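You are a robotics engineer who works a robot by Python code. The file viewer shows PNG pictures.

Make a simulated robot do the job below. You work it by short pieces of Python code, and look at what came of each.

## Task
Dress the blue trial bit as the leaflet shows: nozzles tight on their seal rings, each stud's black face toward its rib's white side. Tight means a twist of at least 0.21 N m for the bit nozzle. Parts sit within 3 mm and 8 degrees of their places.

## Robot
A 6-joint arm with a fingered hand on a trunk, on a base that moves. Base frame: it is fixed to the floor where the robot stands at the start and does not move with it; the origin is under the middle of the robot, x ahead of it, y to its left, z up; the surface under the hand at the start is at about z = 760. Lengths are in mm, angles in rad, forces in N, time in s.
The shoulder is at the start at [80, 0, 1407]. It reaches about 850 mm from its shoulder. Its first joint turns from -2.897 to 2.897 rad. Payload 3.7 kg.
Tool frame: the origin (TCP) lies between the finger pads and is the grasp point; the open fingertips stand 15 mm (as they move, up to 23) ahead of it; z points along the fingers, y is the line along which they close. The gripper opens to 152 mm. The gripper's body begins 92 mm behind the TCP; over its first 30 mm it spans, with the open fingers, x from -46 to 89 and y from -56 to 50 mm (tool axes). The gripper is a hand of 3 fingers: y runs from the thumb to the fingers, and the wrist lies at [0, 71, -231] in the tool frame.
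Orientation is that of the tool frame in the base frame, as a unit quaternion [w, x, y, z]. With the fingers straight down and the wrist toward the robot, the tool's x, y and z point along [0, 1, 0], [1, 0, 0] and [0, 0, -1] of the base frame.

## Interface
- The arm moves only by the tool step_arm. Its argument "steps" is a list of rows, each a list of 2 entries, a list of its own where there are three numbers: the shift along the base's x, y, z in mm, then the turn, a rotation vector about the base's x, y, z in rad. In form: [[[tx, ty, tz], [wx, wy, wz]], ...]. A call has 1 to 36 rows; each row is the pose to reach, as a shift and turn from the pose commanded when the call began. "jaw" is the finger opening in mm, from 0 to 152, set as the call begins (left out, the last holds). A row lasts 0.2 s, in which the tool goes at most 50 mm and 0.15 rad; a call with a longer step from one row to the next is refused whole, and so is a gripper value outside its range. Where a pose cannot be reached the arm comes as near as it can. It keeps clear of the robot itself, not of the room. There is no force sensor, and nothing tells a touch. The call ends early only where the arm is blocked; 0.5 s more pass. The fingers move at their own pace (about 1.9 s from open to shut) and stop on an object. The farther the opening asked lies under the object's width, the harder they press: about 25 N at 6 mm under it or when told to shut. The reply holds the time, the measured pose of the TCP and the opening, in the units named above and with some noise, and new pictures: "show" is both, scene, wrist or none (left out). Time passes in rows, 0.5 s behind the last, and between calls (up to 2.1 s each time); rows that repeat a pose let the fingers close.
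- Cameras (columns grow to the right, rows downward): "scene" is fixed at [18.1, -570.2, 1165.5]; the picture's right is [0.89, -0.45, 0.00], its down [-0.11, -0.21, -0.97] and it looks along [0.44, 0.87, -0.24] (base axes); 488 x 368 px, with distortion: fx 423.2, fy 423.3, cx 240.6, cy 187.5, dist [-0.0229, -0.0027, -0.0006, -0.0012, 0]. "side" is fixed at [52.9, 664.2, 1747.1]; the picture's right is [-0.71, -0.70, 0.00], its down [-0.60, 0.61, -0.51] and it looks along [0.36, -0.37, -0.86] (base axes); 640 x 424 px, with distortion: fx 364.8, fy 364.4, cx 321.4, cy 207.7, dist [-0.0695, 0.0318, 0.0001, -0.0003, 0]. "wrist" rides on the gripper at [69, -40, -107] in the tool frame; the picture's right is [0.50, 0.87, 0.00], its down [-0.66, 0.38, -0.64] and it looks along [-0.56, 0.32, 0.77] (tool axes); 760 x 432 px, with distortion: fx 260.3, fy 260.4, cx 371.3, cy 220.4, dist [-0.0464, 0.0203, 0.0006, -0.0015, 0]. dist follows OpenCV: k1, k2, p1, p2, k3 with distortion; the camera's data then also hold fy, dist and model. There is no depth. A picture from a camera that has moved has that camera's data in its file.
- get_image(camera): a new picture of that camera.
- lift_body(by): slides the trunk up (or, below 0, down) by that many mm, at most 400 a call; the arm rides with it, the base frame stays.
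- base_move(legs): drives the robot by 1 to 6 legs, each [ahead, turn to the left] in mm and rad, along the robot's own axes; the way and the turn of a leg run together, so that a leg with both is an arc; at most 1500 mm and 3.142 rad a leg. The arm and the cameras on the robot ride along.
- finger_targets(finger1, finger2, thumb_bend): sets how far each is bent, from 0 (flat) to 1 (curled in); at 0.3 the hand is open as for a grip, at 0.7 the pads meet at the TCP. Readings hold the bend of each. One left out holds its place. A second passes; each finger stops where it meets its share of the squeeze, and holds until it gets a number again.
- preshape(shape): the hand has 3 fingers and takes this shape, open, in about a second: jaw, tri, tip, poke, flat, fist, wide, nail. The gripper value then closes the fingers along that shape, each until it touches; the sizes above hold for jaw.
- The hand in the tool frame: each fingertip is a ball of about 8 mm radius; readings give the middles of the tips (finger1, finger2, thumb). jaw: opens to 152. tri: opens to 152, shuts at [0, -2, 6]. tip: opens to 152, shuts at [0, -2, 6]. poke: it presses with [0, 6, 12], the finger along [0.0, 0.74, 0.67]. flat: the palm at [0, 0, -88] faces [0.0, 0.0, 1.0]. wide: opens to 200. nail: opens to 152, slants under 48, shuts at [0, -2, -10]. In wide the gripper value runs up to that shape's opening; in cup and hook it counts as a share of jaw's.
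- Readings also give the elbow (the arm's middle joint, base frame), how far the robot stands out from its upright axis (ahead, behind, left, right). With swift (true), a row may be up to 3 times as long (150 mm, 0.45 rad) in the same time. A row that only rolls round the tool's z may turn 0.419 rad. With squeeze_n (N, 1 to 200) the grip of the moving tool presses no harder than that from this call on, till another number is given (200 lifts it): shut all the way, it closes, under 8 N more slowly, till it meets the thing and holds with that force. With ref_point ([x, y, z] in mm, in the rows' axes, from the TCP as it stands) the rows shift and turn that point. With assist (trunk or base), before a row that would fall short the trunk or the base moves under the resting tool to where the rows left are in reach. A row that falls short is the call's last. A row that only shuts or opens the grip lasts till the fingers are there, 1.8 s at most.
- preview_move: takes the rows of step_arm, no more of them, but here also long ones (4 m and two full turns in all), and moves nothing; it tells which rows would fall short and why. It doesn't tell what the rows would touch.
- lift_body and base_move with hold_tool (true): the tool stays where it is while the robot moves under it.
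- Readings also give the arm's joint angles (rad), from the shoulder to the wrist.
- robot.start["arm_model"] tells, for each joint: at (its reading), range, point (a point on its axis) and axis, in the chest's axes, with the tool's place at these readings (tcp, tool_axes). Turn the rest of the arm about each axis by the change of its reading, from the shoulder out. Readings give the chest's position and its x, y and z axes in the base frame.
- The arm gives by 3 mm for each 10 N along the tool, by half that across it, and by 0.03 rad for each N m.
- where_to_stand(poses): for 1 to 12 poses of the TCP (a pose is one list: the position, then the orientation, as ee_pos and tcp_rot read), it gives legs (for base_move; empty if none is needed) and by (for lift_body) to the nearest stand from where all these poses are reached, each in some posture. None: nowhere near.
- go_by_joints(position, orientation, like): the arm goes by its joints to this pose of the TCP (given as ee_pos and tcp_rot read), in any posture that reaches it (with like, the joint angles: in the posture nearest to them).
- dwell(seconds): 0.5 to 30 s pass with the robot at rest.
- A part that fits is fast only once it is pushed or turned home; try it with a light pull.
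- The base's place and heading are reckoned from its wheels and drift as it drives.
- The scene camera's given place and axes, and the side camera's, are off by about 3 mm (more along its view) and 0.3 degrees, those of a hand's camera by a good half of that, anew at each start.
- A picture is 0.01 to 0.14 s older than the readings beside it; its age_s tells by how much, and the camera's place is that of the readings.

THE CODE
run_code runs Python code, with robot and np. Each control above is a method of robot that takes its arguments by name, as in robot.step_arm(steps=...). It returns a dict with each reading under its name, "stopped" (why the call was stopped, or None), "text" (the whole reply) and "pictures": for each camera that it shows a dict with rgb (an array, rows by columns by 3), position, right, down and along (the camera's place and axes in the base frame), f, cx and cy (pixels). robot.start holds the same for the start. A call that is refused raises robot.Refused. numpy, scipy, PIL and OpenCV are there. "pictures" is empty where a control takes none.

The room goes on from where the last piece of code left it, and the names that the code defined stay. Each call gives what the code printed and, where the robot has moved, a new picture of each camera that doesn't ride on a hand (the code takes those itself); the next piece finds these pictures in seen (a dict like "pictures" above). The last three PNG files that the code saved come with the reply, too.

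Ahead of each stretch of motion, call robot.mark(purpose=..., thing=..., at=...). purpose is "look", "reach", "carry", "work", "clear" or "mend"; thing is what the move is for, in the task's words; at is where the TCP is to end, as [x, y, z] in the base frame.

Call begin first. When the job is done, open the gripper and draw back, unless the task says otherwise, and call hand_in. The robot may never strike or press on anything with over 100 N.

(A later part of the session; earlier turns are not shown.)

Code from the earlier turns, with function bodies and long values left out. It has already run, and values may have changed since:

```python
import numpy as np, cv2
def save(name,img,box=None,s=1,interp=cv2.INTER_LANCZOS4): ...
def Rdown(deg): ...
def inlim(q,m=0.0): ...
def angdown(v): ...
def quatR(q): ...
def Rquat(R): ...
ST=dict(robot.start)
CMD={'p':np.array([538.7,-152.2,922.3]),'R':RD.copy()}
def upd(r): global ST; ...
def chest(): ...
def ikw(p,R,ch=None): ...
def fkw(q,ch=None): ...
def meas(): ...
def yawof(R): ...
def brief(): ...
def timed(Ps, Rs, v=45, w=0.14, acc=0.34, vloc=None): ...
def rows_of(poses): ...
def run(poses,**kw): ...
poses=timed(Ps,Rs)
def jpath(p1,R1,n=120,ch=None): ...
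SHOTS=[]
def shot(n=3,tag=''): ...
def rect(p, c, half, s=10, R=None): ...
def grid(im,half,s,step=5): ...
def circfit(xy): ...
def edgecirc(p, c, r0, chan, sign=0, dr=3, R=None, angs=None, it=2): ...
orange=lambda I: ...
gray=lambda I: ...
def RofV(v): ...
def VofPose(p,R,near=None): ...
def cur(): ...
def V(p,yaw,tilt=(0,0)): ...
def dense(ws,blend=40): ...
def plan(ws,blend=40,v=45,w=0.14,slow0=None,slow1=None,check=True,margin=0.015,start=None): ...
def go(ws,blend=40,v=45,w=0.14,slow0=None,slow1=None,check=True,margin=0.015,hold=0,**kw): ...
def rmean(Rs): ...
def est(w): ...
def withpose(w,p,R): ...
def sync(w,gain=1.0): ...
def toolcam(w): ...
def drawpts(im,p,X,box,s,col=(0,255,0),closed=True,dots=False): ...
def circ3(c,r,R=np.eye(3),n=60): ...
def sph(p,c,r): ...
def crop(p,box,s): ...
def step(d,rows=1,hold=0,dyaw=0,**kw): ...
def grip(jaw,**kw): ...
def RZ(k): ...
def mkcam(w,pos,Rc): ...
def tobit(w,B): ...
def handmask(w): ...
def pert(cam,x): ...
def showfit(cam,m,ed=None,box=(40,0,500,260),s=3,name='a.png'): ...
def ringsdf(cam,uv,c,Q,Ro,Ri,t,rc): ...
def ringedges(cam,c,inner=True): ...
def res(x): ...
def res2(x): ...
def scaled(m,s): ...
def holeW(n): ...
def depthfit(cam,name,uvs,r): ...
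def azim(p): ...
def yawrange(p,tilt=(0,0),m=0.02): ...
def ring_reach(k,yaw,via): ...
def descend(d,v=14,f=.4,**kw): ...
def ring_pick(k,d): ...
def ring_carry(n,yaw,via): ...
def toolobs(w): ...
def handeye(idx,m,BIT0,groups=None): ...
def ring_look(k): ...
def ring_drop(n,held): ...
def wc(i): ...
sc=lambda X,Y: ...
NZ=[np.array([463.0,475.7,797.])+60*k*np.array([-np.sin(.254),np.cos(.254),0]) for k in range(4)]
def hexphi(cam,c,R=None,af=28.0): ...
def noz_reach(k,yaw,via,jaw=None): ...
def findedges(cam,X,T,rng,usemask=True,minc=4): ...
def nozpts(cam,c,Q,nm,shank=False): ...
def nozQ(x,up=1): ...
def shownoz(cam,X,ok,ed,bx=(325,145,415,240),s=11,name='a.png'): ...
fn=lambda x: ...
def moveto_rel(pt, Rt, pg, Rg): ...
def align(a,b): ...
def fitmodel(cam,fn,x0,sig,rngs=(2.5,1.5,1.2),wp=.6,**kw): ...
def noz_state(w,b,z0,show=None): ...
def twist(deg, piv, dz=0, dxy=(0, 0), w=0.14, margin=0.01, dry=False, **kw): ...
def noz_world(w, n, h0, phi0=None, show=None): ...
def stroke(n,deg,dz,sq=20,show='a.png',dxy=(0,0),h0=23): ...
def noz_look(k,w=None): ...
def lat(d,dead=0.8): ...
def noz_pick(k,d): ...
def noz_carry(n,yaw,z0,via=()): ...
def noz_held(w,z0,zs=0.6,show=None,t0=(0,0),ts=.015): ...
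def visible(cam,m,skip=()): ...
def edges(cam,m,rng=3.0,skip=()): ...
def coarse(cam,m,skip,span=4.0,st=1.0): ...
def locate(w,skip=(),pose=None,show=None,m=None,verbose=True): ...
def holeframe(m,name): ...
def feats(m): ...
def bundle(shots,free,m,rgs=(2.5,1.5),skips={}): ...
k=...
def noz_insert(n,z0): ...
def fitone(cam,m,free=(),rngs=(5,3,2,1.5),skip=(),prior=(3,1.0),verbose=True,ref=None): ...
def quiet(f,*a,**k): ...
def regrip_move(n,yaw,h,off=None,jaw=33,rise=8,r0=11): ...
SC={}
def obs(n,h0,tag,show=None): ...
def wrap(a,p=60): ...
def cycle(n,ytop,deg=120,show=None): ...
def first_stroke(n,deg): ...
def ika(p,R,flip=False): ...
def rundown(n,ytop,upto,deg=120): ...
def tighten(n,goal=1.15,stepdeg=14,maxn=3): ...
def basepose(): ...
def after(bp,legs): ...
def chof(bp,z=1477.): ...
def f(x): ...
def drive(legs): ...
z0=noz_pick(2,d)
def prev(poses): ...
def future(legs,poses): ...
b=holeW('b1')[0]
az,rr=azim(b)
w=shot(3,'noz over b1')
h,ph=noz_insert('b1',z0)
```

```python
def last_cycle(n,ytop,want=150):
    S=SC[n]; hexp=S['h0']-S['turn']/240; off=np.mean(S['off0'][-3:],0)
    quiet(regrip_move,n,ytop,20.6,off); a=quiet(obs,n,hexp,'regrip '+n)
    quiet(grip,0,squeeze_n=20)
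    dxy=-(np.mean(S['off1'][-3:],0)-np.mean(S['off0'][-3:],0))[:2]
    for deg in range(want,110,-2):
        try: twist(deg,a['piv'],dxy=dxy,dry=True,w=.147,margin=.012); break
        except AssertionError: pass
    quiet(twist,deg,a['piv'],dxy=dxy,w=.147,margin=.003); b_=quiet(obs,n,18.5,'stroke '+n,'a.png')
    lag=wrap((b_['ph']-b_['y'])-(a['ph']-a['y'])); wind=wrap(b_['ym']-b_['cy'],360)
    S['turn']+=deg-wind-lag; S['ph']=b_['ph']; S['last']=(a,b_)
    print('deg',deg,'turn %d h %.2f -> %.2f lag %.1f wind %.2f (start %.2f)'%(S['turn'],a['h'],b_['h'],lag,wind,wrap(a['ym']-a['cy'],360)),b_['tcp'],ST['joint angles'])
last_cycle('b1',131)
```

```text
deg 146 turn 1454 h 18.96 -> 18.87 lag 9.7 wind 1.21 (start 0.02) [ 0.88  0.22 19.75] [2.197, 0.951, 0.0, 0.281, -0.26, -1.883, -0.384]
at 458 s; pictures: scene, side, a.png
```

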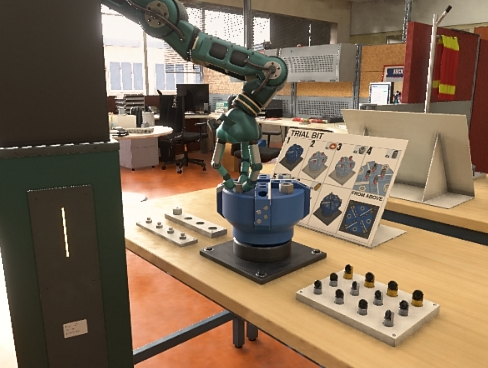

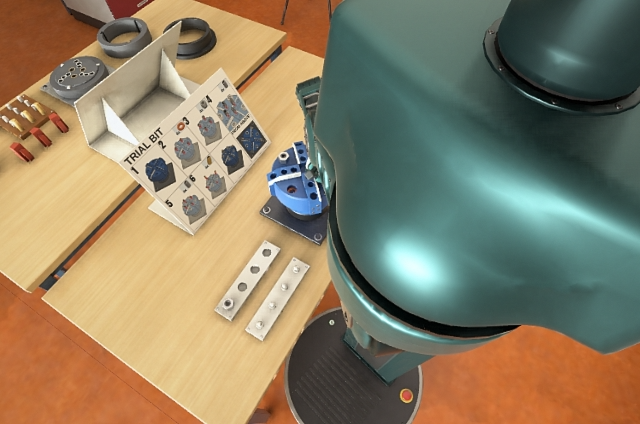

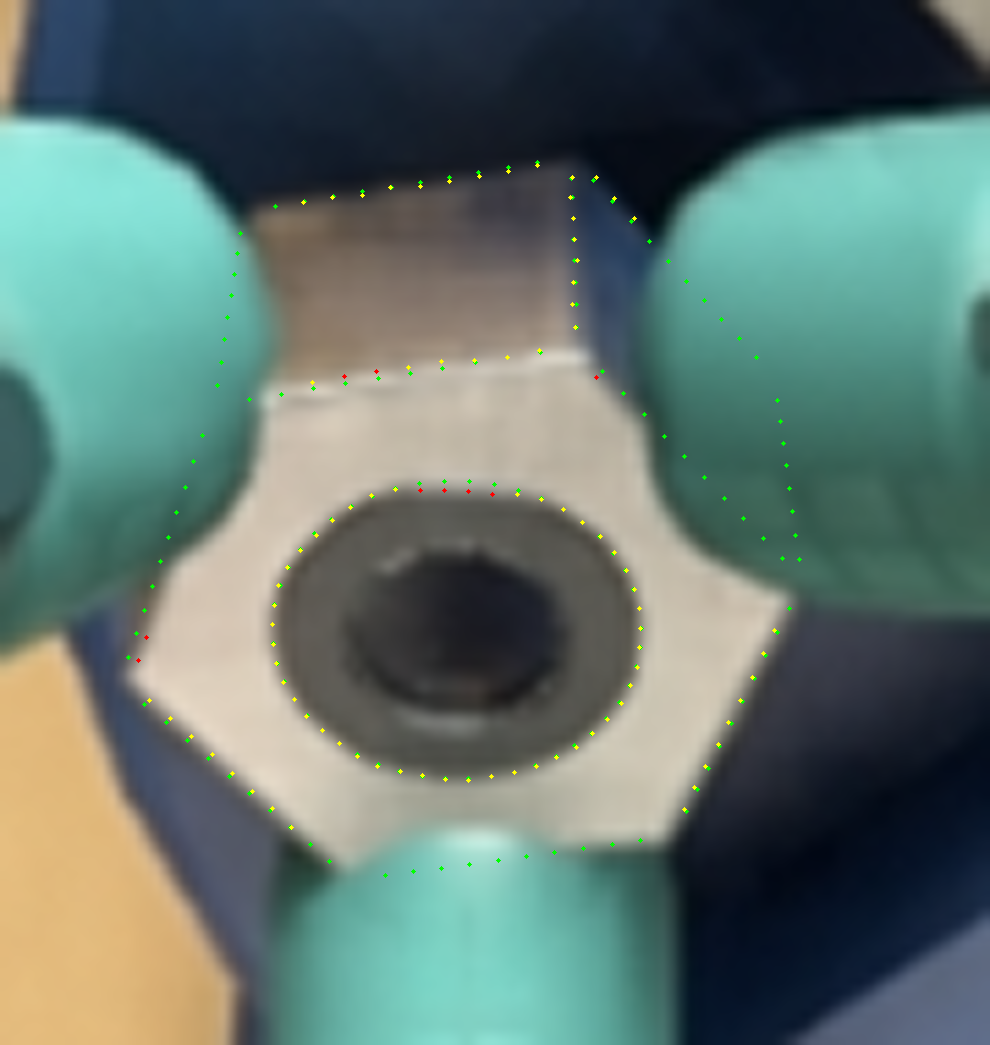

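```python
def pv(ws,**k):
    poses,end=plan(ws,**k); return prev(poses[:36]) if len(poses)<=36 else prev(poses[::2]+poses[-1:])
c=cur(); g=NZ[3]
ws=[V([c[0],c[1],c[2]+10],c[3]+14),V([c[0]+3,c[1]+5,990],48),V([445,400,995],100),V([430,580,960],108),V([g[0],g[1],880],103),V(g+[0,0,27],103)]
print(pv(ws,blend=[6,25,60,60,40],margin=.004))
robot.mark(purpose='clear',thing='bit nozzle',at=[434,253,990])
grip(32)
robot.mark(purpose='reach',thing='bit nozzle',at=[float(v) for v in g])
poses,end=plan(ws,blend=[6,25,60,60,40],margin=.004)
k=next(i for i,(p,R) in enumerate(poses) if p[2]>975)+1
print(len(poses),k)
go(ws,blend=[6,25,60,60,40],margin=.004)
w,d=noz_look(3); save('a.png',w['rgb'],(270,100,470,270),5)
```

```text
Traceback (most recent call last):
  File "code82", line 6, in <module>
    print(pv(ws,blend=[6,25,60,60,40],margin=.004))
          ~~^^^^^^^^^^^^^^^^^^^^^^^^^^^^^^^^^^^^^^
  File "code82", line 3, in pv
    poses,end=plan(ws,**k); return prev(poses[:36]) if len(poses)<=36 else prev(poses[::2]+poses[-1:])
              ~~~~^^^^^^^^
  File "code12", line 34, in plan
    assert q is not None and inlim(q,margin),('limit',p,yawof(R),q)
           ^^^^^^^^^^^^^^^^^^^^^^^^^^^^^^^^^
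AssertionError: ('limit', array([433.61, 255.01, 963.98]), np.float64(-6.611061024110258), array([ 2.18,  0.83,  0.  ,  0.57, -0.35, -2.01, -0.55]))
at 458 s; pictures: none, as the robot has not moved
```

```python
def feasible(ws,**k):
    try: return plan(ws,**k)
    except AssertionError as ex: print('  no',ex); return None
c=cur(); g=NZ[3]
for ws in ([V([c[0],c[1],c[2]+4],c[3]+12),V([c[0],c[1],c[2]+11],c[3]+30),V([c[0]+4,c[1]+2,990],55),V([447,400,995],106),V([430,580,960],110),V([g[0],g[1],880],103),V(g+[0,0,27],103)],
           [V([c[0],c[1],c[2]+2],c[3]+15),V([c[0],c[1],c[2]+11],c[3]+38),V([c[0]+4,c[1]+2,988],68),V([447,400,990],110),V([430,580,950],112),V([g[0],g[1],880],103),V(g+[0,0,27],103)]):
    bl=[5,8,25,60,60,40]
    if feasible(ws,blend=bl,margin=.004): break
else: raise SystemExit
poses,end=plan(ws,blend=bl,margin=.004); print(len(poses),prev(poses[:36]))
robot.mark(purpose='clear',thing='bit nozzle',at=[434,253,990])
grip(32)
robot.mark(purpose='reach',thing='bit nozzle',at=[float(v) for v in g])
go(ws,blend=bl,margin=.004)
w,d=noz_look(3); save('a.png',w['rgb'],(270,100,470,270),5)
```

```text
no ('limit', array([433.61, 255.01, 963.47]), np.float64(0.7887090880845351), array([ 2.17,  0.79,  0.  ,  0.65, -0.42, -2.  , -0.68]))
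25 every row is in reach
t 459.0 p [435.2 255.5 957.3] yaw -14.7 z [0.001, -0.002, -1.0] d [ 1.59  0.49 -0.69] w 32.8 q [2.199, 0.953, 0.0, 0.284, -0.251, -1.89, -0.372] stop None chest [72.7, 472.1, 1477.6]
tips [[18.3, 10.5, 5.3], [-21.0, 12.1, 5.6], [-0.1, -22.5, 5.3]] [0.64, 0.62, 0.61]
t 464.5 p [420.1 652.2 826.8] yaw 103.1 z [0.0, -0.002, -1.0] d [2.33 2.28 1.6 ] w 32.7 q [1.098, 0.283, 0.0, 1.019, -0.679, -1.517, -1.216] stop None chest [72.4, 472.6, 1477.0]
shot 129 noz3
nozzle [416.06 650.99 798.2 ] 8.49 0.07 phi (np.float64(14.0), 1.2) d [ -3.33  -2.28 -28.17]
at 464 s; pictures: scene, side, a.png
```

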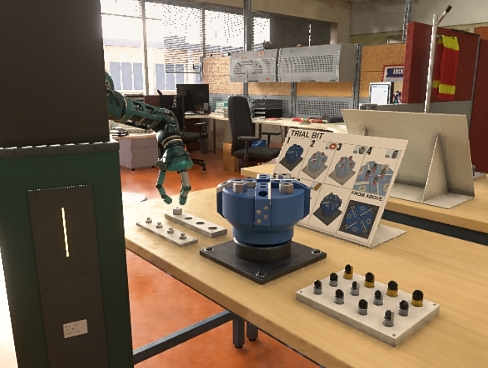

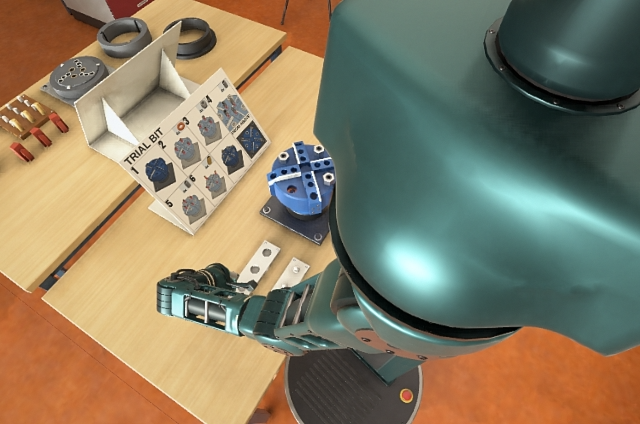

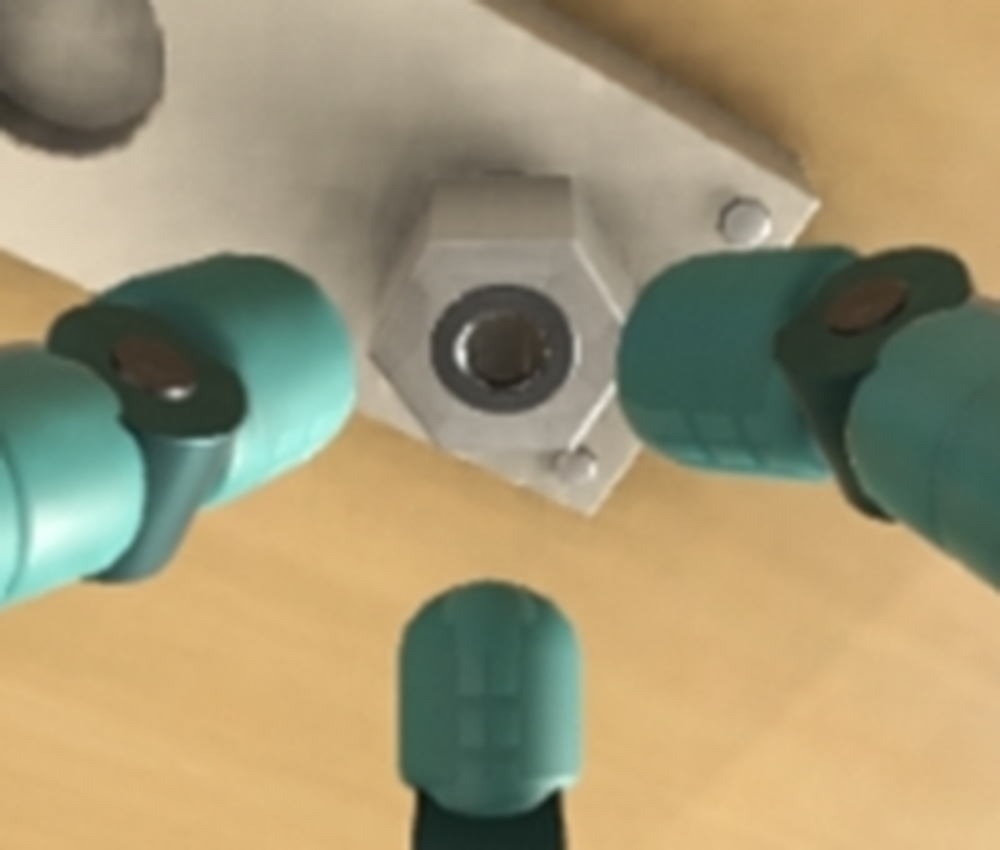

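```python
descend(lat(d,1.0),jaw=40); w,d=noz_look(3)
if np.hypot(d[0],d[1])>2.4 or abs(d[2])>2.2: step(lat(d,1.0)*[1,1,.7]); w,d=noz_look(3)
grip(0,squeeze_n=20); z0=-d[2]
b=holeW('b0')[0]; print(azim(b),[yawrange(b+[0,0,hh],m=.005) for hh in (21,24,32)])
robot.mark(purpose='carry',thing='bit nozzle',at=[float(x) for x in b+[0,0,24]])
c=cur(); ws=[V([c[0],c[1],850],c[3]),V([425,600,985],122),V([b[0],b[1],1010],141),V(b+[0,0,44],141)]
print(pv(ws,blend=[25,70,22]))
go(ws,blend=[25,70,22],slow0=(14,10))
w=shot(3,'noz over b0'); locate(w,show='b.png'); e,hx=noz_state(w,b,z0,'a.png')
```

```text
t 466.0 p [416.7 648.4 796.7] yaw 103.1 z [0.0, -0.002, -1.0] d [ 1.43  0.19 -0.33] w 40.6 q [1.103, 0.323, 0.0, 0.829, -0.691, -1.398, -1.124] stop None chest [72.2, 472.6, 1477.0]
shot 130 noz3
nozzle [416.89 650.69 798.2 ] 8.45 0.05 phi (np.float64(14.5), 1.3) d [0.71 1.35 1.88]
t 467.6 p [416.7 648.5 796.4] yaw 103.1 z [0.0, -0.004, -1.0] d [ 1.43  0.29 -0.63] w 24.3 q [1.101, 0.323, 0.0, 0.827, -0.691, -1.398, -1.124] stop None chest [72.3, 472.7, 1477.0]
tips [[16.6, 9.1, 6.4], [-20.0, 11.8, 5.2], [0.4, -16.1, 5.4]] [0.65, 0.63, 0.65]
(np.float64(-27.096329642663818), np.float64(464.61935308159144)) [[[-180, -42], [-12, 146], [160, 318], [348, 360]], [[-180, -68], [-50, -4], [14, 146], [160, 292], [310, 356]], [[-180, -80], [26, 146], [160, 280]]]
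every row is in reach
t 470.9 p [486.5 342.1 979.5] yaw 140.9 z [-0.001, -0.003, -1.0] d [ 0.51  1.13 -0.4 ] w 24.7 q [2.0, 0.307, 0.0, 1.574, -0.173, -1.204, -2.889] stop None chest [72.5, 472.8, 1477.0]
shot 131 noz over b0
fit n 272 mad 0.109 inl 0.96 vs readings [-1.22  0.12 -0.62] [-0.4 -0.1 -0.6]
held [-1.39  2.04 -1.65  1.48] [0.017, 0.003] mad 0.17 94
axis [-0.01, 0.014, 1.0] top [-0.47  4.7  44.41] tip [-0.16  4.28 15.41]
at 471 s; pictures: scene, side, b.png, a.png
```

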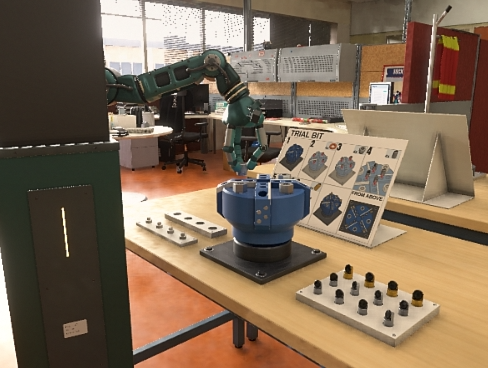

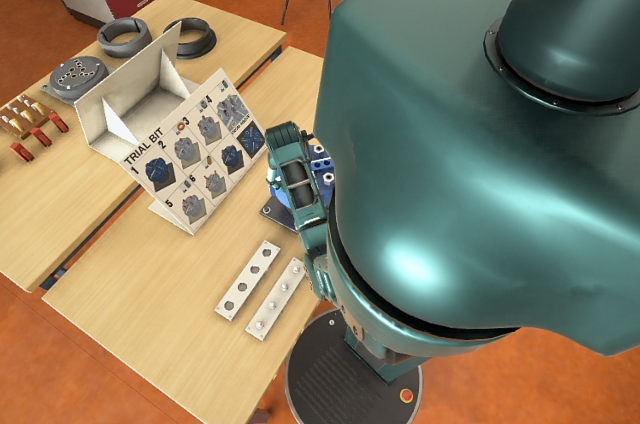

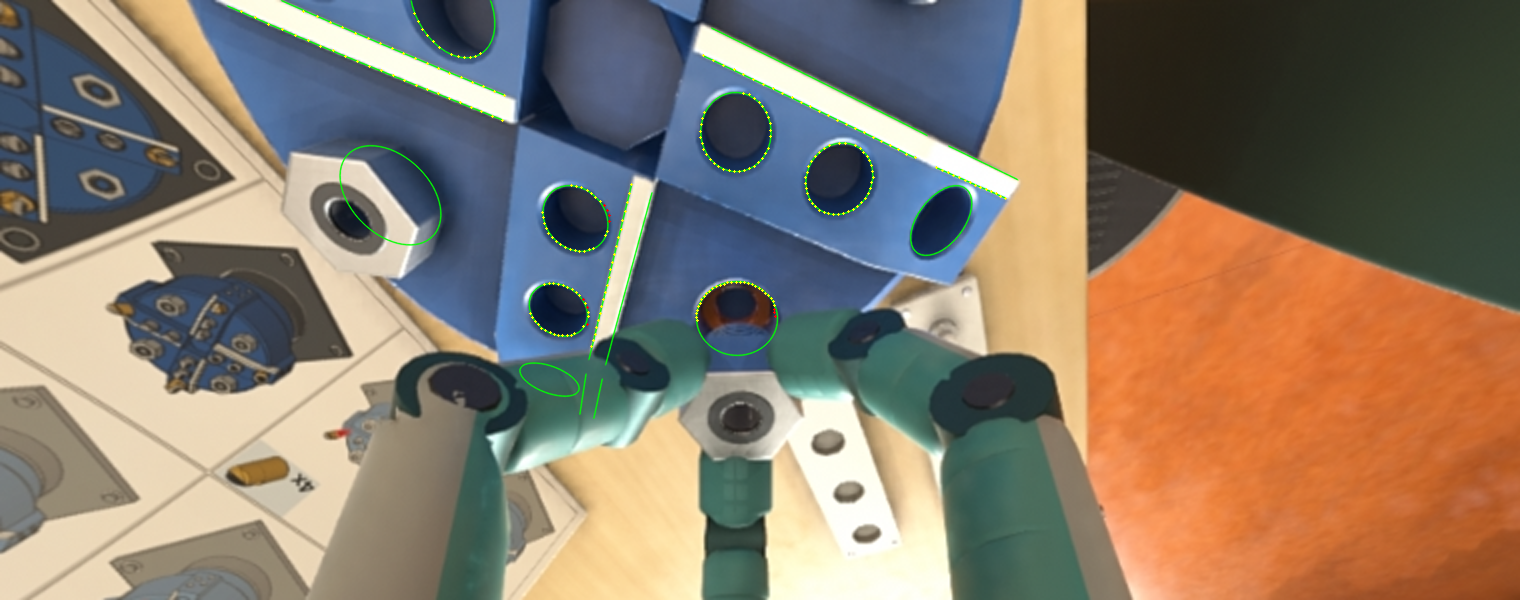

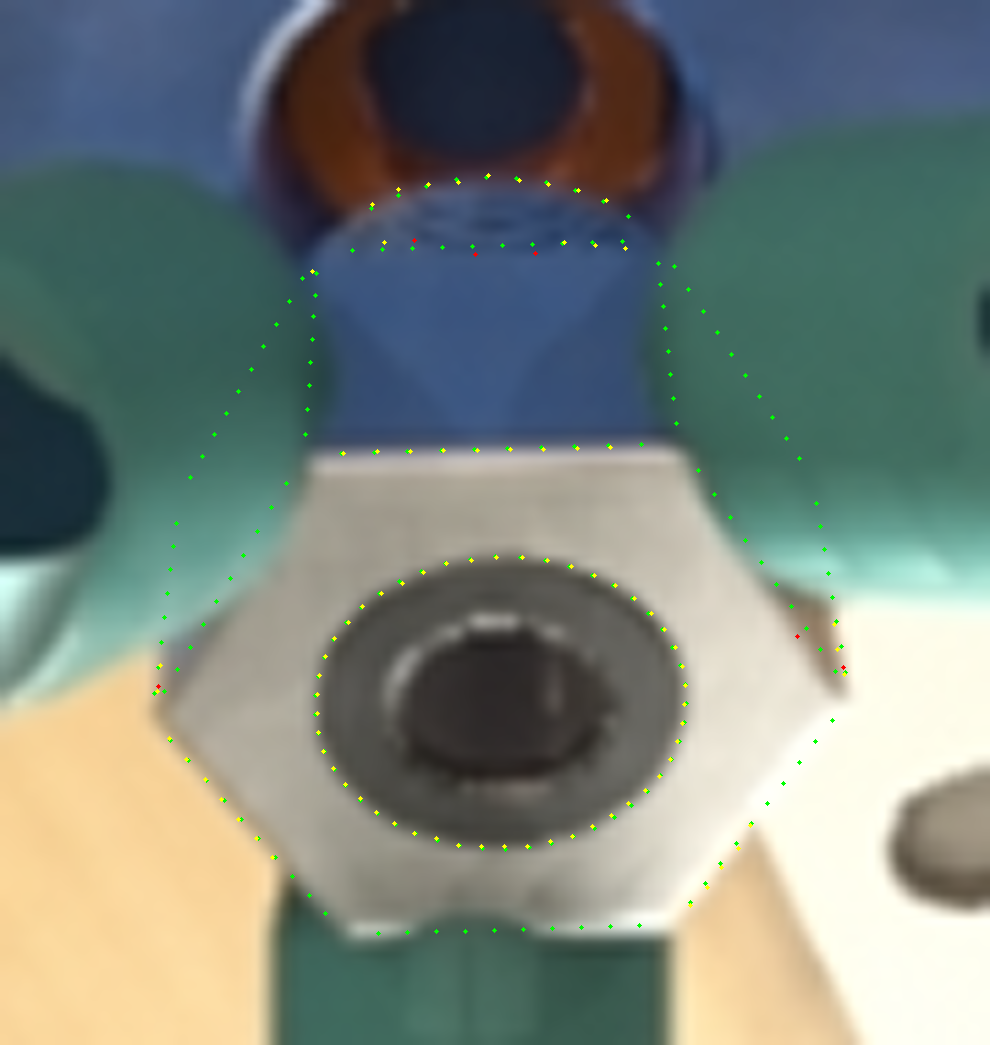

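```python
h,ph=noz_insert('b0',z0)
assert 23.8<h<25.3
first_stroke('b0',118)
```

```text
held [-1.39  2.04 -1.65  1.48] [0.017, 0.003] mad 0.17 94
axis [-0.01, 0.014, 1.0] top [-0.47  4.7  44.41] tip [-0.16  4.28 15.41]
t 472.2 p [488.2 339.  967. ] yaw 140.8 z [-0.001, -0.003, -1.0] d [2.08 1.51 0.01] w 24.7 q [2.009, 0.305, 0.0, 1.531, -0.171, -1.157, -2.889] stop None chest [72.4, 472.6, 1477.0]
shot 132 noz mouth b0
fit n 276 mad 0.104 inl 0.97 vs readings [-1.9  -0.16 -0.09] [-1.8 -0.3  1. ]
held [-1.47  2.06 -1.49  1.25] [0.014, -0.002] mad 0.16 93
axis [-0.012, 0.01, 1.0] top [-0.67  0.6  32.4 ] tip [-0.33  0.32  3.4 ]
t 473.5 p [488.6 337.2 959.6] yaw 140.8 z [-0.001, -0.003, -1.0] d [ 2.31 -0.13  2.01] w 25.2 q [2.011, 0.307, 0.0, 1.496, -0.173, -1.126, -2.883] stop None chest [72.0, 473.4, 1478.6]
shot 133 noz in b0
fit n 250 mad 0.109 inl 0.95 vs readings [-1.81 -0.1  -0.27] [ 0.1  0.  -0.5]
nozzle: h by axis 24.45, side 0.14; fit [ 0.17  0.15 24.29] phi 51.0 yaw 140.9 phi-yaw-30: 0.1 tcp h 22.8 tcp off [ 0.65 -2.34] loc-cmd [0.36 1.3  1.09]
[[15.4, 8.6, 5.4], [-19.9, 11.6, 5.0], [0.4, -16.1, 5.4]]
t 477.2 p [484.4 341.4 958. ] yaw 23.2 z [-0.003, -0.008, -1.0] d [0.93 0.43 0.71] w 25.5 q [1.932, 0.733, 0.0, 0.744, -0.513, -1.972, -0.85] stop None chest [70.7, 474.0, 1477.1]
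shot 134 stroke b0
fit n 208 mad 0.098 inl 0.94 vs readings [-0.59 -1.38 -0.09] [-1.   0.5  1. ]
nozzle: h by axis 24.13, side 0.12; fit [-0.07 -0.07 24.11] phi 54.8 yaw 23.2 phi-yaw-30: 1.6 tcp h 21.9 tcp off [-2.07  0.22] loc-cmd [0.45 0.22 0.53]
at 477 s; pictures: scene, side, b.png, a.png
```

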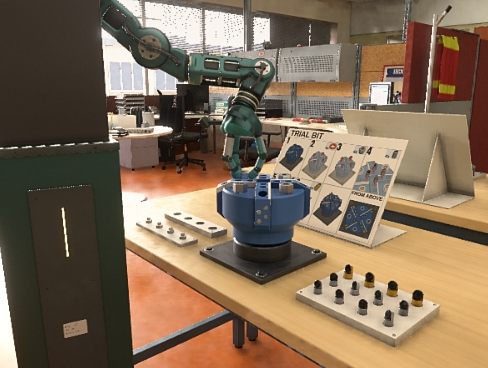

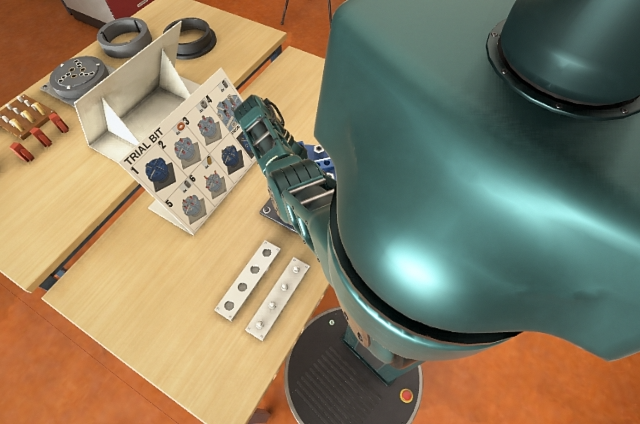

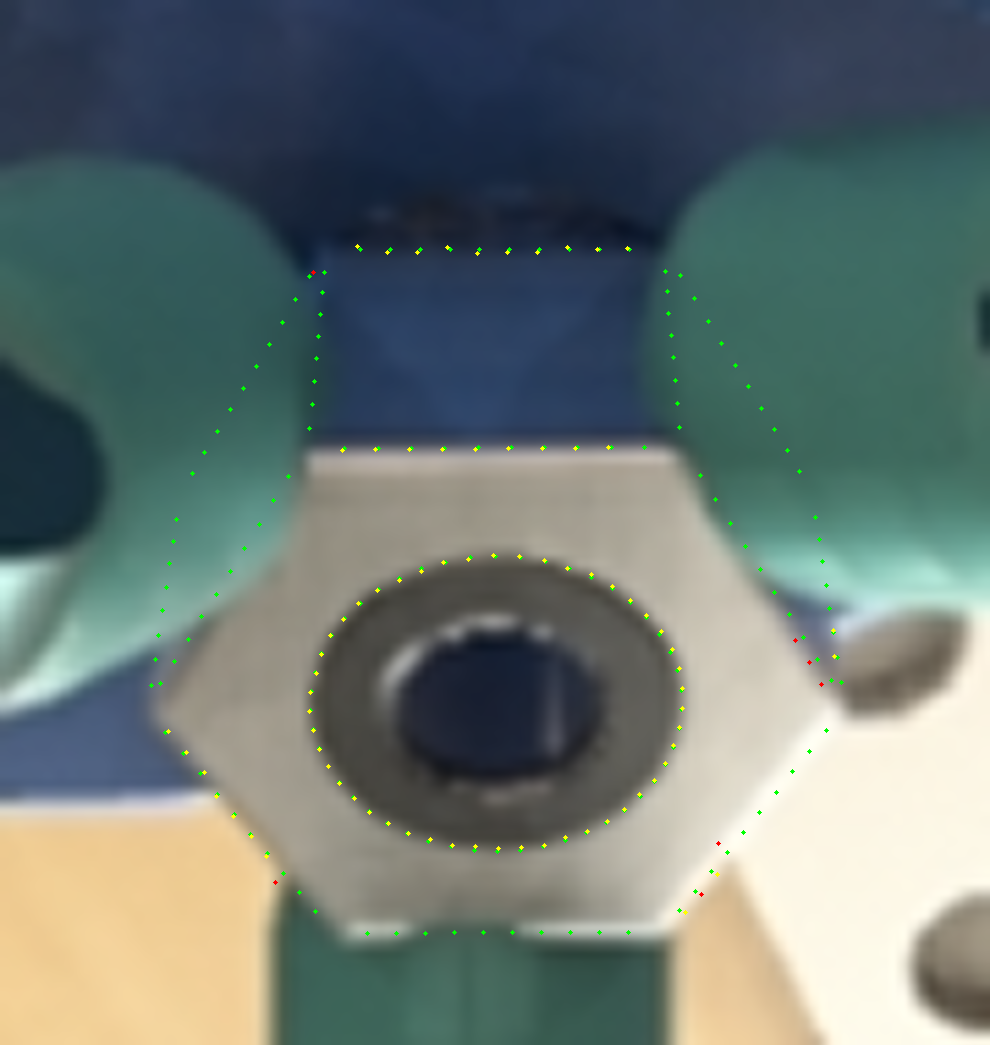

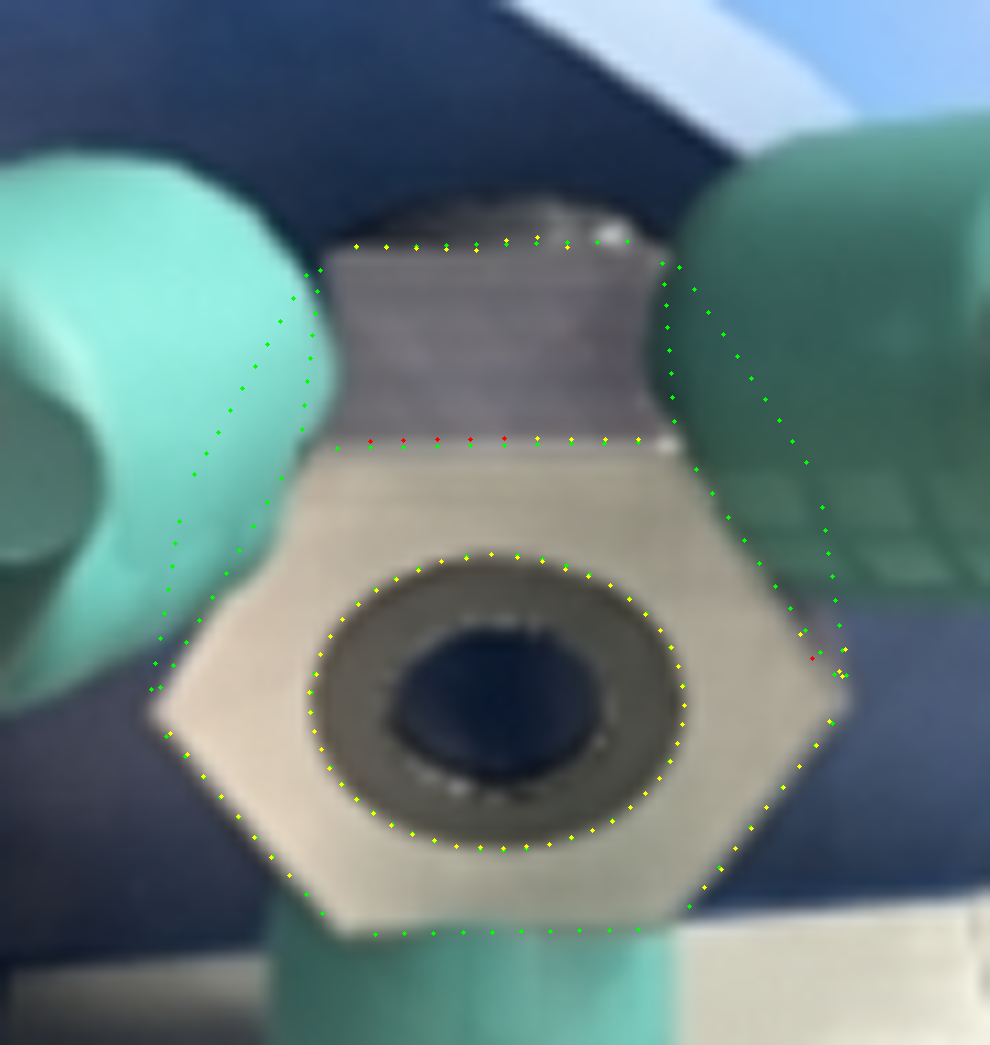

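```python
import inspect
print(SC['b0'])
print(cur())
```

```text
{'h0': 24.45, 'turn': 118, 'ph': np.float64(54.80132388190833), 'off0': [array([0.36, 1.3 , 0.  ])], 'off1': [array([0.45, 0.22, 0.  ])], 'hs': []}
[483.47 340.97 957.29  23.     0.     0.  ]
at 477 s; pictures: none, as the robot has not moved
```

```python
robot.mark(purpose='work',thing='fourth nozzle',at=[483.5,341,957])
rundown('b0',144.5,1330)
print(SC['b0']['turn'])
```

```text
turn 237  h 24.04 -> 23.71  phase 11.6 lag -1.5 wind 0.39  tcp [ 0.36 -0.16 23.15] [-0.09  1.01 21.82] q 0.97 0.95
turn 357  h 23.82 -> 23.44  phase 18.4 lag -2.6 wind 0.12  tcp [-0.27  0.73 23.82] [ 0.82 -0.16 22.74] q 0.97 0.94
turn 477  h 23.55 -> 23.28  phase 18.6 lag -4.6 wind -0.06  tcp [ 0.02 -0.05 25.54] [ 0.46 -0.21 23.63] q 0.98 0.93
check
h0 [24.53 24.81 25.04]
477.54523725775516
at 504 s; pictures: scene, side, a.png
```

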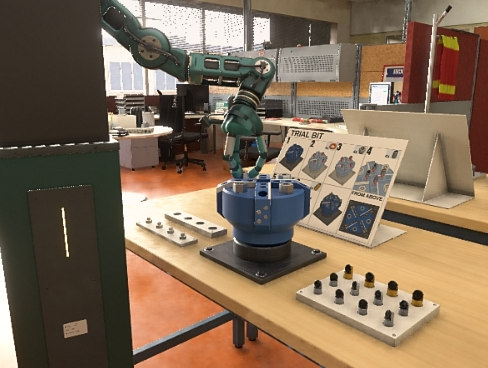

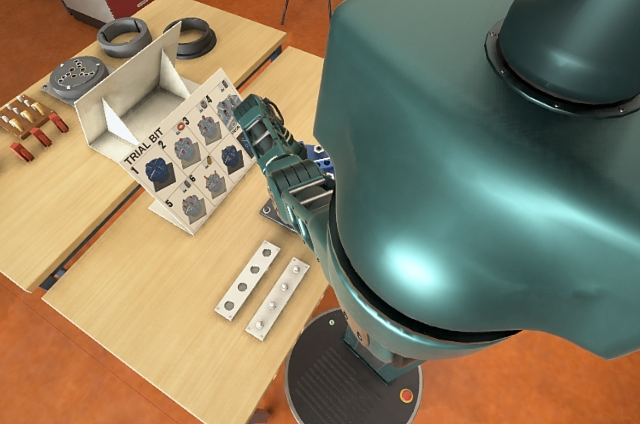

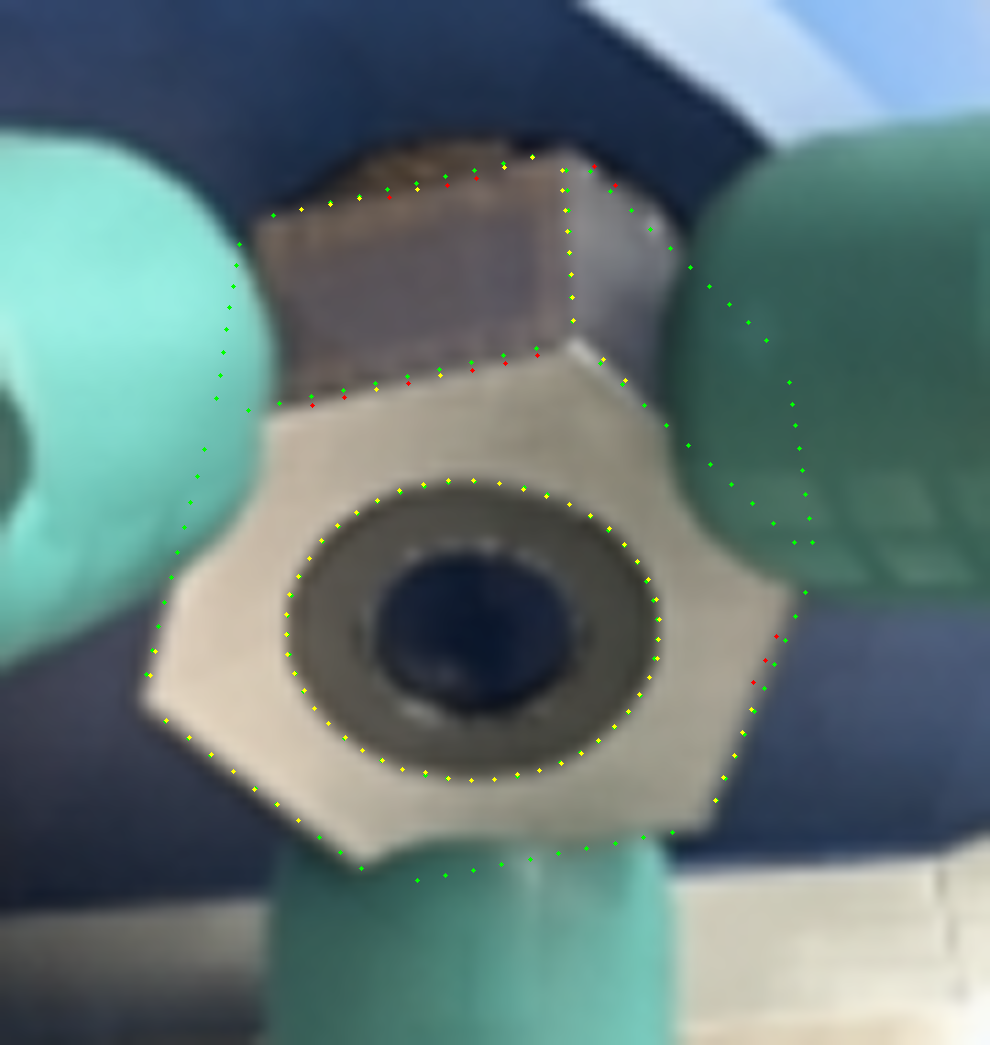

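```python
print(cur()); print(ST.get('ee_pos'), ST.keys())
o1,o2=SC['b0']['last']; print(o1); print(o2)
```

```text
[485.32 340.12 959.39  24.5    0.     0.  ]
[486.7, 341.5, 958.4] dict_keys(['stopped', 'text', 'clock', 'ee_pos', 'tcp_rot', 'grip_width', 'shape', 'bend', 'fingertips', 'joint angles', 'elbow', "joints allow a turn about the tool's z of", 'trunk travel left (down, up)', 'robot x, y, heading', 'stands out', 'chest position', 'chest axes', 'pictures'])
{'h': np.float64(23.548887198690068), 'ph': np.float64(13.148098453199184), 'y': np.float64(144.55863806976774), 'ym': np.float64(144.6178756124392), 'cy': np.float64(144.5), 'off': array([0.47, 1.41, 1.75]), 'tcp': array([ 0.02, -0.05, 25.54]), 'piv': array([-0.03,  0.06,  3.54]), 'q': 0.9776785714285714}
{'h': np.float64(23.279184756323616), 'ph': np.float64(8.661832867032643), 'y': np.float64(24.65222315657159), 'ym': np.float64(24.556469124992734), 'cy': np.float64(24.5), 'off': array([1.13, 0.65, 0.14]), 'tcp': array([ 0.46, -0.21, 23.63]), 'piv': array([ 0.39, -0.33,  1.63]), 'q': 0.9348837209302325}
at 504 s; pictures: none, as the robot has not moved
```

```python
b=holeW('b0')[0]
for h in [20,21,22,23,24,26,28,30,32,34,36,38,42]:
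    print(h, yawrange(b+[0,0,h],(0,0),.003))
for n in SC: print(n, np.round(SC[n]['hs'],2), '\n', np.round(SC[n]['off0'],1).tolist(), '\n', np.round(SC[n]['off1'],1).tolist())
print(ST['grip_width'], ST['joint angles'], ST['elbow'], ST['chest position'], ST['trunk travel left (down, up)'])
```

```text
20 [[-180, -46], [-8, 146], [160, 314], [352, 360]]
21 [[-180, -44], [-10, 146], [160, 316], [350, 360]]
22 [[-180, -42], [-12, 146], [160, 318], [348, 360]]
23 [[-180, -40], [-14, 146], [160, 320], [346, 360]]
24 [[-180, -38], [-16, 146], [160, 322], [344, 360]]
26 [[-180, -70], [-48, -6], [16, 146], [160, 290], [312, 354]]
28 [[-180, -74], [-38, -16], [20, 146], [160, 286], [322, 344]]
30 [[-180, -76], [22, 146], [160, 284]]
32 [[-180, -80], [26, 146], [160, 280]]
34 [[-180, -82], [28, 146], [160, 278]]
36 [[-180, -82], [28, 146], [160, 278]]
38 [[-180, -84], [30, 146], [160, 276]]
42 [[-180, -88], [34, 146], [160, 272]]
b2 [24.45 24.53 24.51 24.52 24.54 24.52 24.63 24.61 24.57 24.53 24.59 24.69] 
 [[-1.7, 1.3, 0.0], [-1.8, 0.9, -0.6], [-1.8, 1.2, -1.2], [-3.1, 1.0, 0.5], [-3.2, 0.3, 0.0], [-2.2, 0.9, 0.1], [-2.0, 1.3, 0.7], [-2.4, 1.5, 0.2], [-3.0, 0.0, 0.1], [-1.1, -0.1, 0.9], [-2.2, 1.0, 1.0], [-2.5, 0.1, 0.7], [-3.0, 1.0, -0.4]] 
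 [[-0.7, 0.0, 0.0], [-0.1, 0.1, -1.5], [-0.5, -0.6, -1.3], [-1.7, -0.5, -0.4], [-1.0, -1.3, -0.6], [-0.7, -0.8, -0.8], [-0.7, -0.8, -0.2], [-0.6, -0.7, -1.0], [-0.5, -2.2, -0.8], [0.7, -1.7, -0.0], [0.1, -0.8, -0.2], [-0.5, -1.9, -0.5]]
b1 [24.39 24.45 24.41 24.37 24.29 24.44 24.37 24.31 24.43 24.44] 
 [[0.0, 0.9, 0.0], [0.4, 1.4, -1.9], [1.4, 1.7, 0.9], [0.6, 2.3, -1.2], [0.4, 1.1, -1.4], [-0.3, 2.3, -1.2], [1.0, 2.7, -2.4], [0.1, 1.4, -1.3], [0.6, 1.2, -2.0], [1.5, 2.0, -1.4], [0.8, 2.0, -1.1]] 
 [[0.2, 0.4, 0.0], [0.4, 0.2, -2.0], [1.2, 0.8, 0.0], [0.8, 0.5, -1.6], [1.7, 0.0, -1.7], [1.1, 0.9, -1.6], [1.8, 0.8, -2.8], [1.8, -0.4, -1.5], [1.8, -0.3, -2.4], [2.9, 0.6, -1.7], [2.1, -0.3, -1.3]]
b0 [24.53 24.81 25.04] 
 [[0.4, 1.3, 0.0], [0.7, 1.1, -1.1], [0.3, 1.9, -0.5], [0.5, 1.4, 1.8]] 
 [[0.5, 0.2, 0.0], [0.9, 1.4, -2.1], [0.5, 1.3, -1.3], [1.1, 0.6, 0.1]]
31.3 [1.932, 0.731, 0.0, 0.756, -0.52, -1.965, -0.876] [306.6, 463.7, 1249.5] [71.4, 473.2, 1476.9] [-837.0, 3.0]
at 504 s; pictures: none, as the robot has not moved
```

```python
print(ST['fingertips'],ST['bend'])
for i,w in list(enumerate(SHOTS))[-40:]:
    print(i,w.get('tag'),w['st']['grip_width'],np.round([np.hypot(*t[:2]) for t in (w['st']['fingertips'].values() if isinstance(w['st']['fingertips'],dict) else w['st']['fingertips'])],1))
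```

```text
[[17.4, 10.0, 3.9], [-17.8, 9.7, 5.8], [0.0, -18.9, 4.7]] [0.65, 0.64, 0.62]
101 noz2 41.7 [28.5 28.  29. ]
102 stopped 23.6 [18.3 21.5 16.8]
103 noz over b1 23.7 [18.3 21.5 16.8]
104 noz mouth b1 24.1 [18.3 21.5 16.8]
105 noz in b1 24.2 [18.4 21.5 16.8]
106 stroke b1 24.3 [18.4 20.9 16.8]
107 regrip b1 33.0 [25.4 24.3 25.7]
108 stroke b1 21.7 [19.2 19.6 18.1]
109 regrip b1 32.5 [25.2 25.3 25. ]
110 stroke b1 24.2 [19.8 20.  17.8]
111 regrip b1 32.7 [24.9 23.7 25. ]
112 stroke b1 24.2 [19.  19.9 19.5]
113 regrip b1 34.0 [24.  26.  24.5]
114 stroke b1 25.2 [18.2 20.9 19.7]
115 regrip b1 32.9 [24.  26.3 25.4]
116 stroke b1 24.3 [17.6 20.8 18.9]
117 regrip b1 32.7 [23.6 24.1 23.8]
118 stroke b1 21.7 [20.  19.7 18.4]
119 regrip b1 34.3 [25.6 24.8 25. ]
120 stroke b1 24.2 [18.3 20.8 18. ]
121 regrip b1 34.0 [23.7 24.2 24.2]
122 stroke b1 24.3 [19.9 21.  17.2]
123 regrip b1 33.1 [24.5 25.1 24.6]
124 stroke b1 23.5 [19.8 19.3 18.8]
125 regrip b1 32.0 [24.6 23.7 24.3]
126 stroke b1 21.9 [19.8 19.6 18. ]
127 regrip b1 34.0 [25.1 25.6 25. ]
128 stroke b1 25.2 [19.  20.5 19.1]
129 noz3 32.7 [24.3 23.9 24.4]
130 noz3 40.6 [29.1 27.9 27.4]
131 noz over b0 24.7 [18.4 23.  16.1]
132 noz mouth b0 24.7 [18.3 23.  16.1]
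133 noz in b0 25.2 [17.6 23.  16.1]
134 stroke b0 25.5 [17.6 21.8 16.1]
135 regrip b0 32.4 [23.  23.2 21.1]
136 stroke b0 27.9 [17.1 22.1 18.9]
137 regrip b0 32.7 [21.6 23.3 22.1]
138 stroke b0 30.7 [18.8 20.4 20. ]
139 regrip b0 32.6 [21.1 24.2 21.1]
140 stroke b0 31.3 [20.1 20.3 18.9]
at 504 s; pictures: none, as the robot has not moved
```

```python
for i in range(123,141):
    w=SHOTS[i]; print(i,w.get('tag'),w['st']['grip_width'],w['st']['bend'],w['st']['fingertips'])
from PIL import Image
ims=[SHOTS[i]['rgb'] for i in (127,135,139,128,136,140)]
def cr(im): return np.clip(im,0,255).astype(np.uint8)[60:340,230:520]
g=np.vstack([np.hstack([cr(x) for x in ims[:3]]),np.hstack([cr(x) for x in ims[3:]])])
Image.fromarray(g).resize((g.shape[1]*2,g.shape[0]*2),Image.BICUBIC).save('a.png')
```

```text
123 regrip b1 33.1 [0.61, 0.61, 0.61] [[21.5, 11.8, 6.0], [-21.7, 12.7, 6.2], [0.4, -24.6, 5.5]]
124 stroke b1 23.5 [0.64, 0.64, 0.64] [[17.2, 9.9, 6.7], [-16.4, 10.1, 5.4], [0.6, -18.8, 5.4]]
125 regrip b1 32.0 [0.61, 0.61, 0.62] [[22.0, 10.9, 6.1], [-20.7, 11.6, 6.1], [-0.4, -24.3, 6.4]]
126 stroke b1 21.9 [0.64, 0.64, 0.64] [[17.2, 9.9, 6.1], [-16.6, 10.5, 5.9], [0.4, -18.0, 5.9]]
127 regrip b1 34.0 [0.61, 0.61, 0.61] [[21.7, 12.6, 6.6], [-22.1, 13.0, 6.2], [-0.7, -25.0, 5.9]]
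128 stroke b1 25.2 [0.65, 0.64, 0.63] [[16.5, 9.4, 5.3], [-18.1, 9.6, 4.8], [-0.2, -19.1, 5.1]]
129 noz3 32.7 [0.62, 0.62, 0.61] [[21.1, 12.0, 6.4], [-20.8, 11.7, 6.4], [0.0, -24.4, 6.0]]
130 noz3 40.6 [0.6, 0.6, 0.59] [[25.3, 14.3, 6.2], [-24.1, 14.0, 5.4], [-0.6, -27.4, 5.8]]
131 noz over b0 24.7 [0.65, 0.63, 0.65] [[16.0, 9.0, 4.7], [-19.9, 11.6, 5.0], [0.4, -16.1, 5.4]]
132 noz mouth b0 24.7 [0.65, 0.63, 0.65] [[15.5, 9.8, 5.9], [-19.9, 11.6, 5.0], [0.4, -16.1, 5.4]]
133 noz in b0 25.2 [0.65, 0.63, 0.65] [[15.4, 8.6, 5.4], [-19.9, 11.6, 5.0], [0.4, -16.1, 5.4]]
134 stroke b0 25.5 [0.65, 0.63, 0.64] [[15.4, 8.6, 5.4], [-18.9, 10.9, 5.3], [0.4, -16.1, 5.4]]
135 regrip b0 32.4 [0.63, 0.63, 0.62] [[20.1, 11.1, 4.6], [-19.6, 12.5, 4.5], [0.3, -21.1, 5.6]]
136 stroke b0 27.9 [0.65, 0.63, 0.63] [[14.7, 8.8, 4.5], [-19.1, 11.2, 4.7], [0.4, -18.9, 4.4]]
137 regrip b0 32.7 [0.63, 0.62, 0.61] [[18.8, 10.7, 5.7], [-20.2, 11.6, 5.2], [0.4, -22.1, 4.5]]
138 stroke b0 30.7 [0.65, 0.64, 0.62] [[16.5, 9.1, 5.1], [-18.1, 9.4, 4.6], [0.1, -20.0, 3.9]]
139 regrip b0 32.6 [0.64, 0.62, 0.62] [[18.2, 10.7, 4.5], [-20.7, 12.5, 5.3], [-0.5, -21.1, 5.0]]
140 stroke b0 31.3 [0.65, 0.64, 0.62] [[17.4, 10.0, 3.9], [-17.8, 9.7, 5.8], [0.0, -18.9, 4.7]]
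at 504 s; pictures: a.png
```

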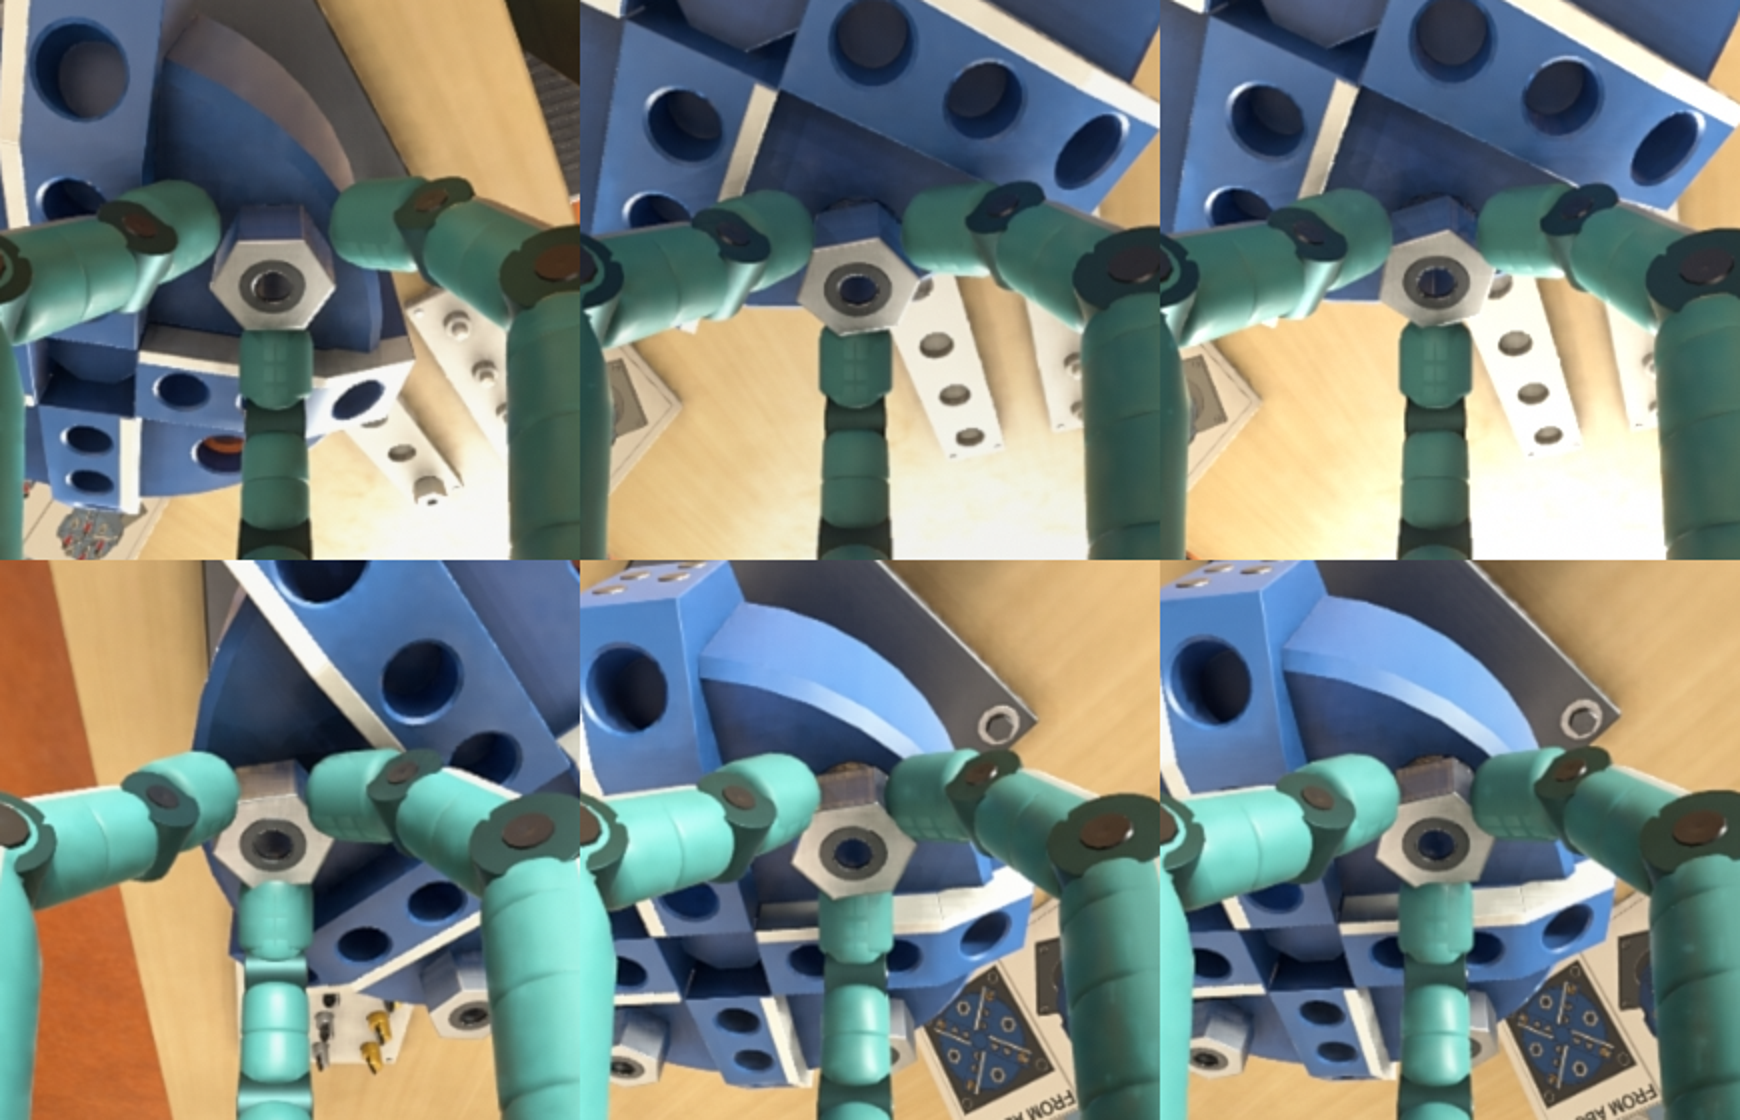

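```python
regrip_move.__defaults__=(None,38,11,14)
S=SC['b0']; S['turn']=350; S['hs']=[]; S['off0']=[np.array([.5,1.4,0.])]; S['off1']=[np.array([.8,.9,-.5])]
lag,wind,a,b_=cycle('b0',144.5,120,show='a.png')
for w in SHOTS[-2:]: print(w.get('tag'),w['st']['grip_width'],w['st']['bend'],w['st']['fingertips'])
print(S['hs'])
```

```text
turn 469  h 23.08 -> 22.69  phase 13.7 lag -2.8 wind 0.10  tcp [-0.87  0.38 22.02] [ 1.29 -0.45 21.07] q 0.94 0.96
regrip b0 38.2 [0.61, 0.6, 0.6] [[23.2, 13.1, 5.8], [-22.7, 12.8, 5.5], [-0.7, -27.1, 5.8]]
stroke b0 26.2 [0.65, 0.64, 0.63] [[17.2, 10.1, 5.7], [-16.6, 10.0, 6.4], [-0.8, -20.2, 5.0]]
[np.float64(24.534994613516535)]
at 513 s; pictures: scene, side, a.png
```

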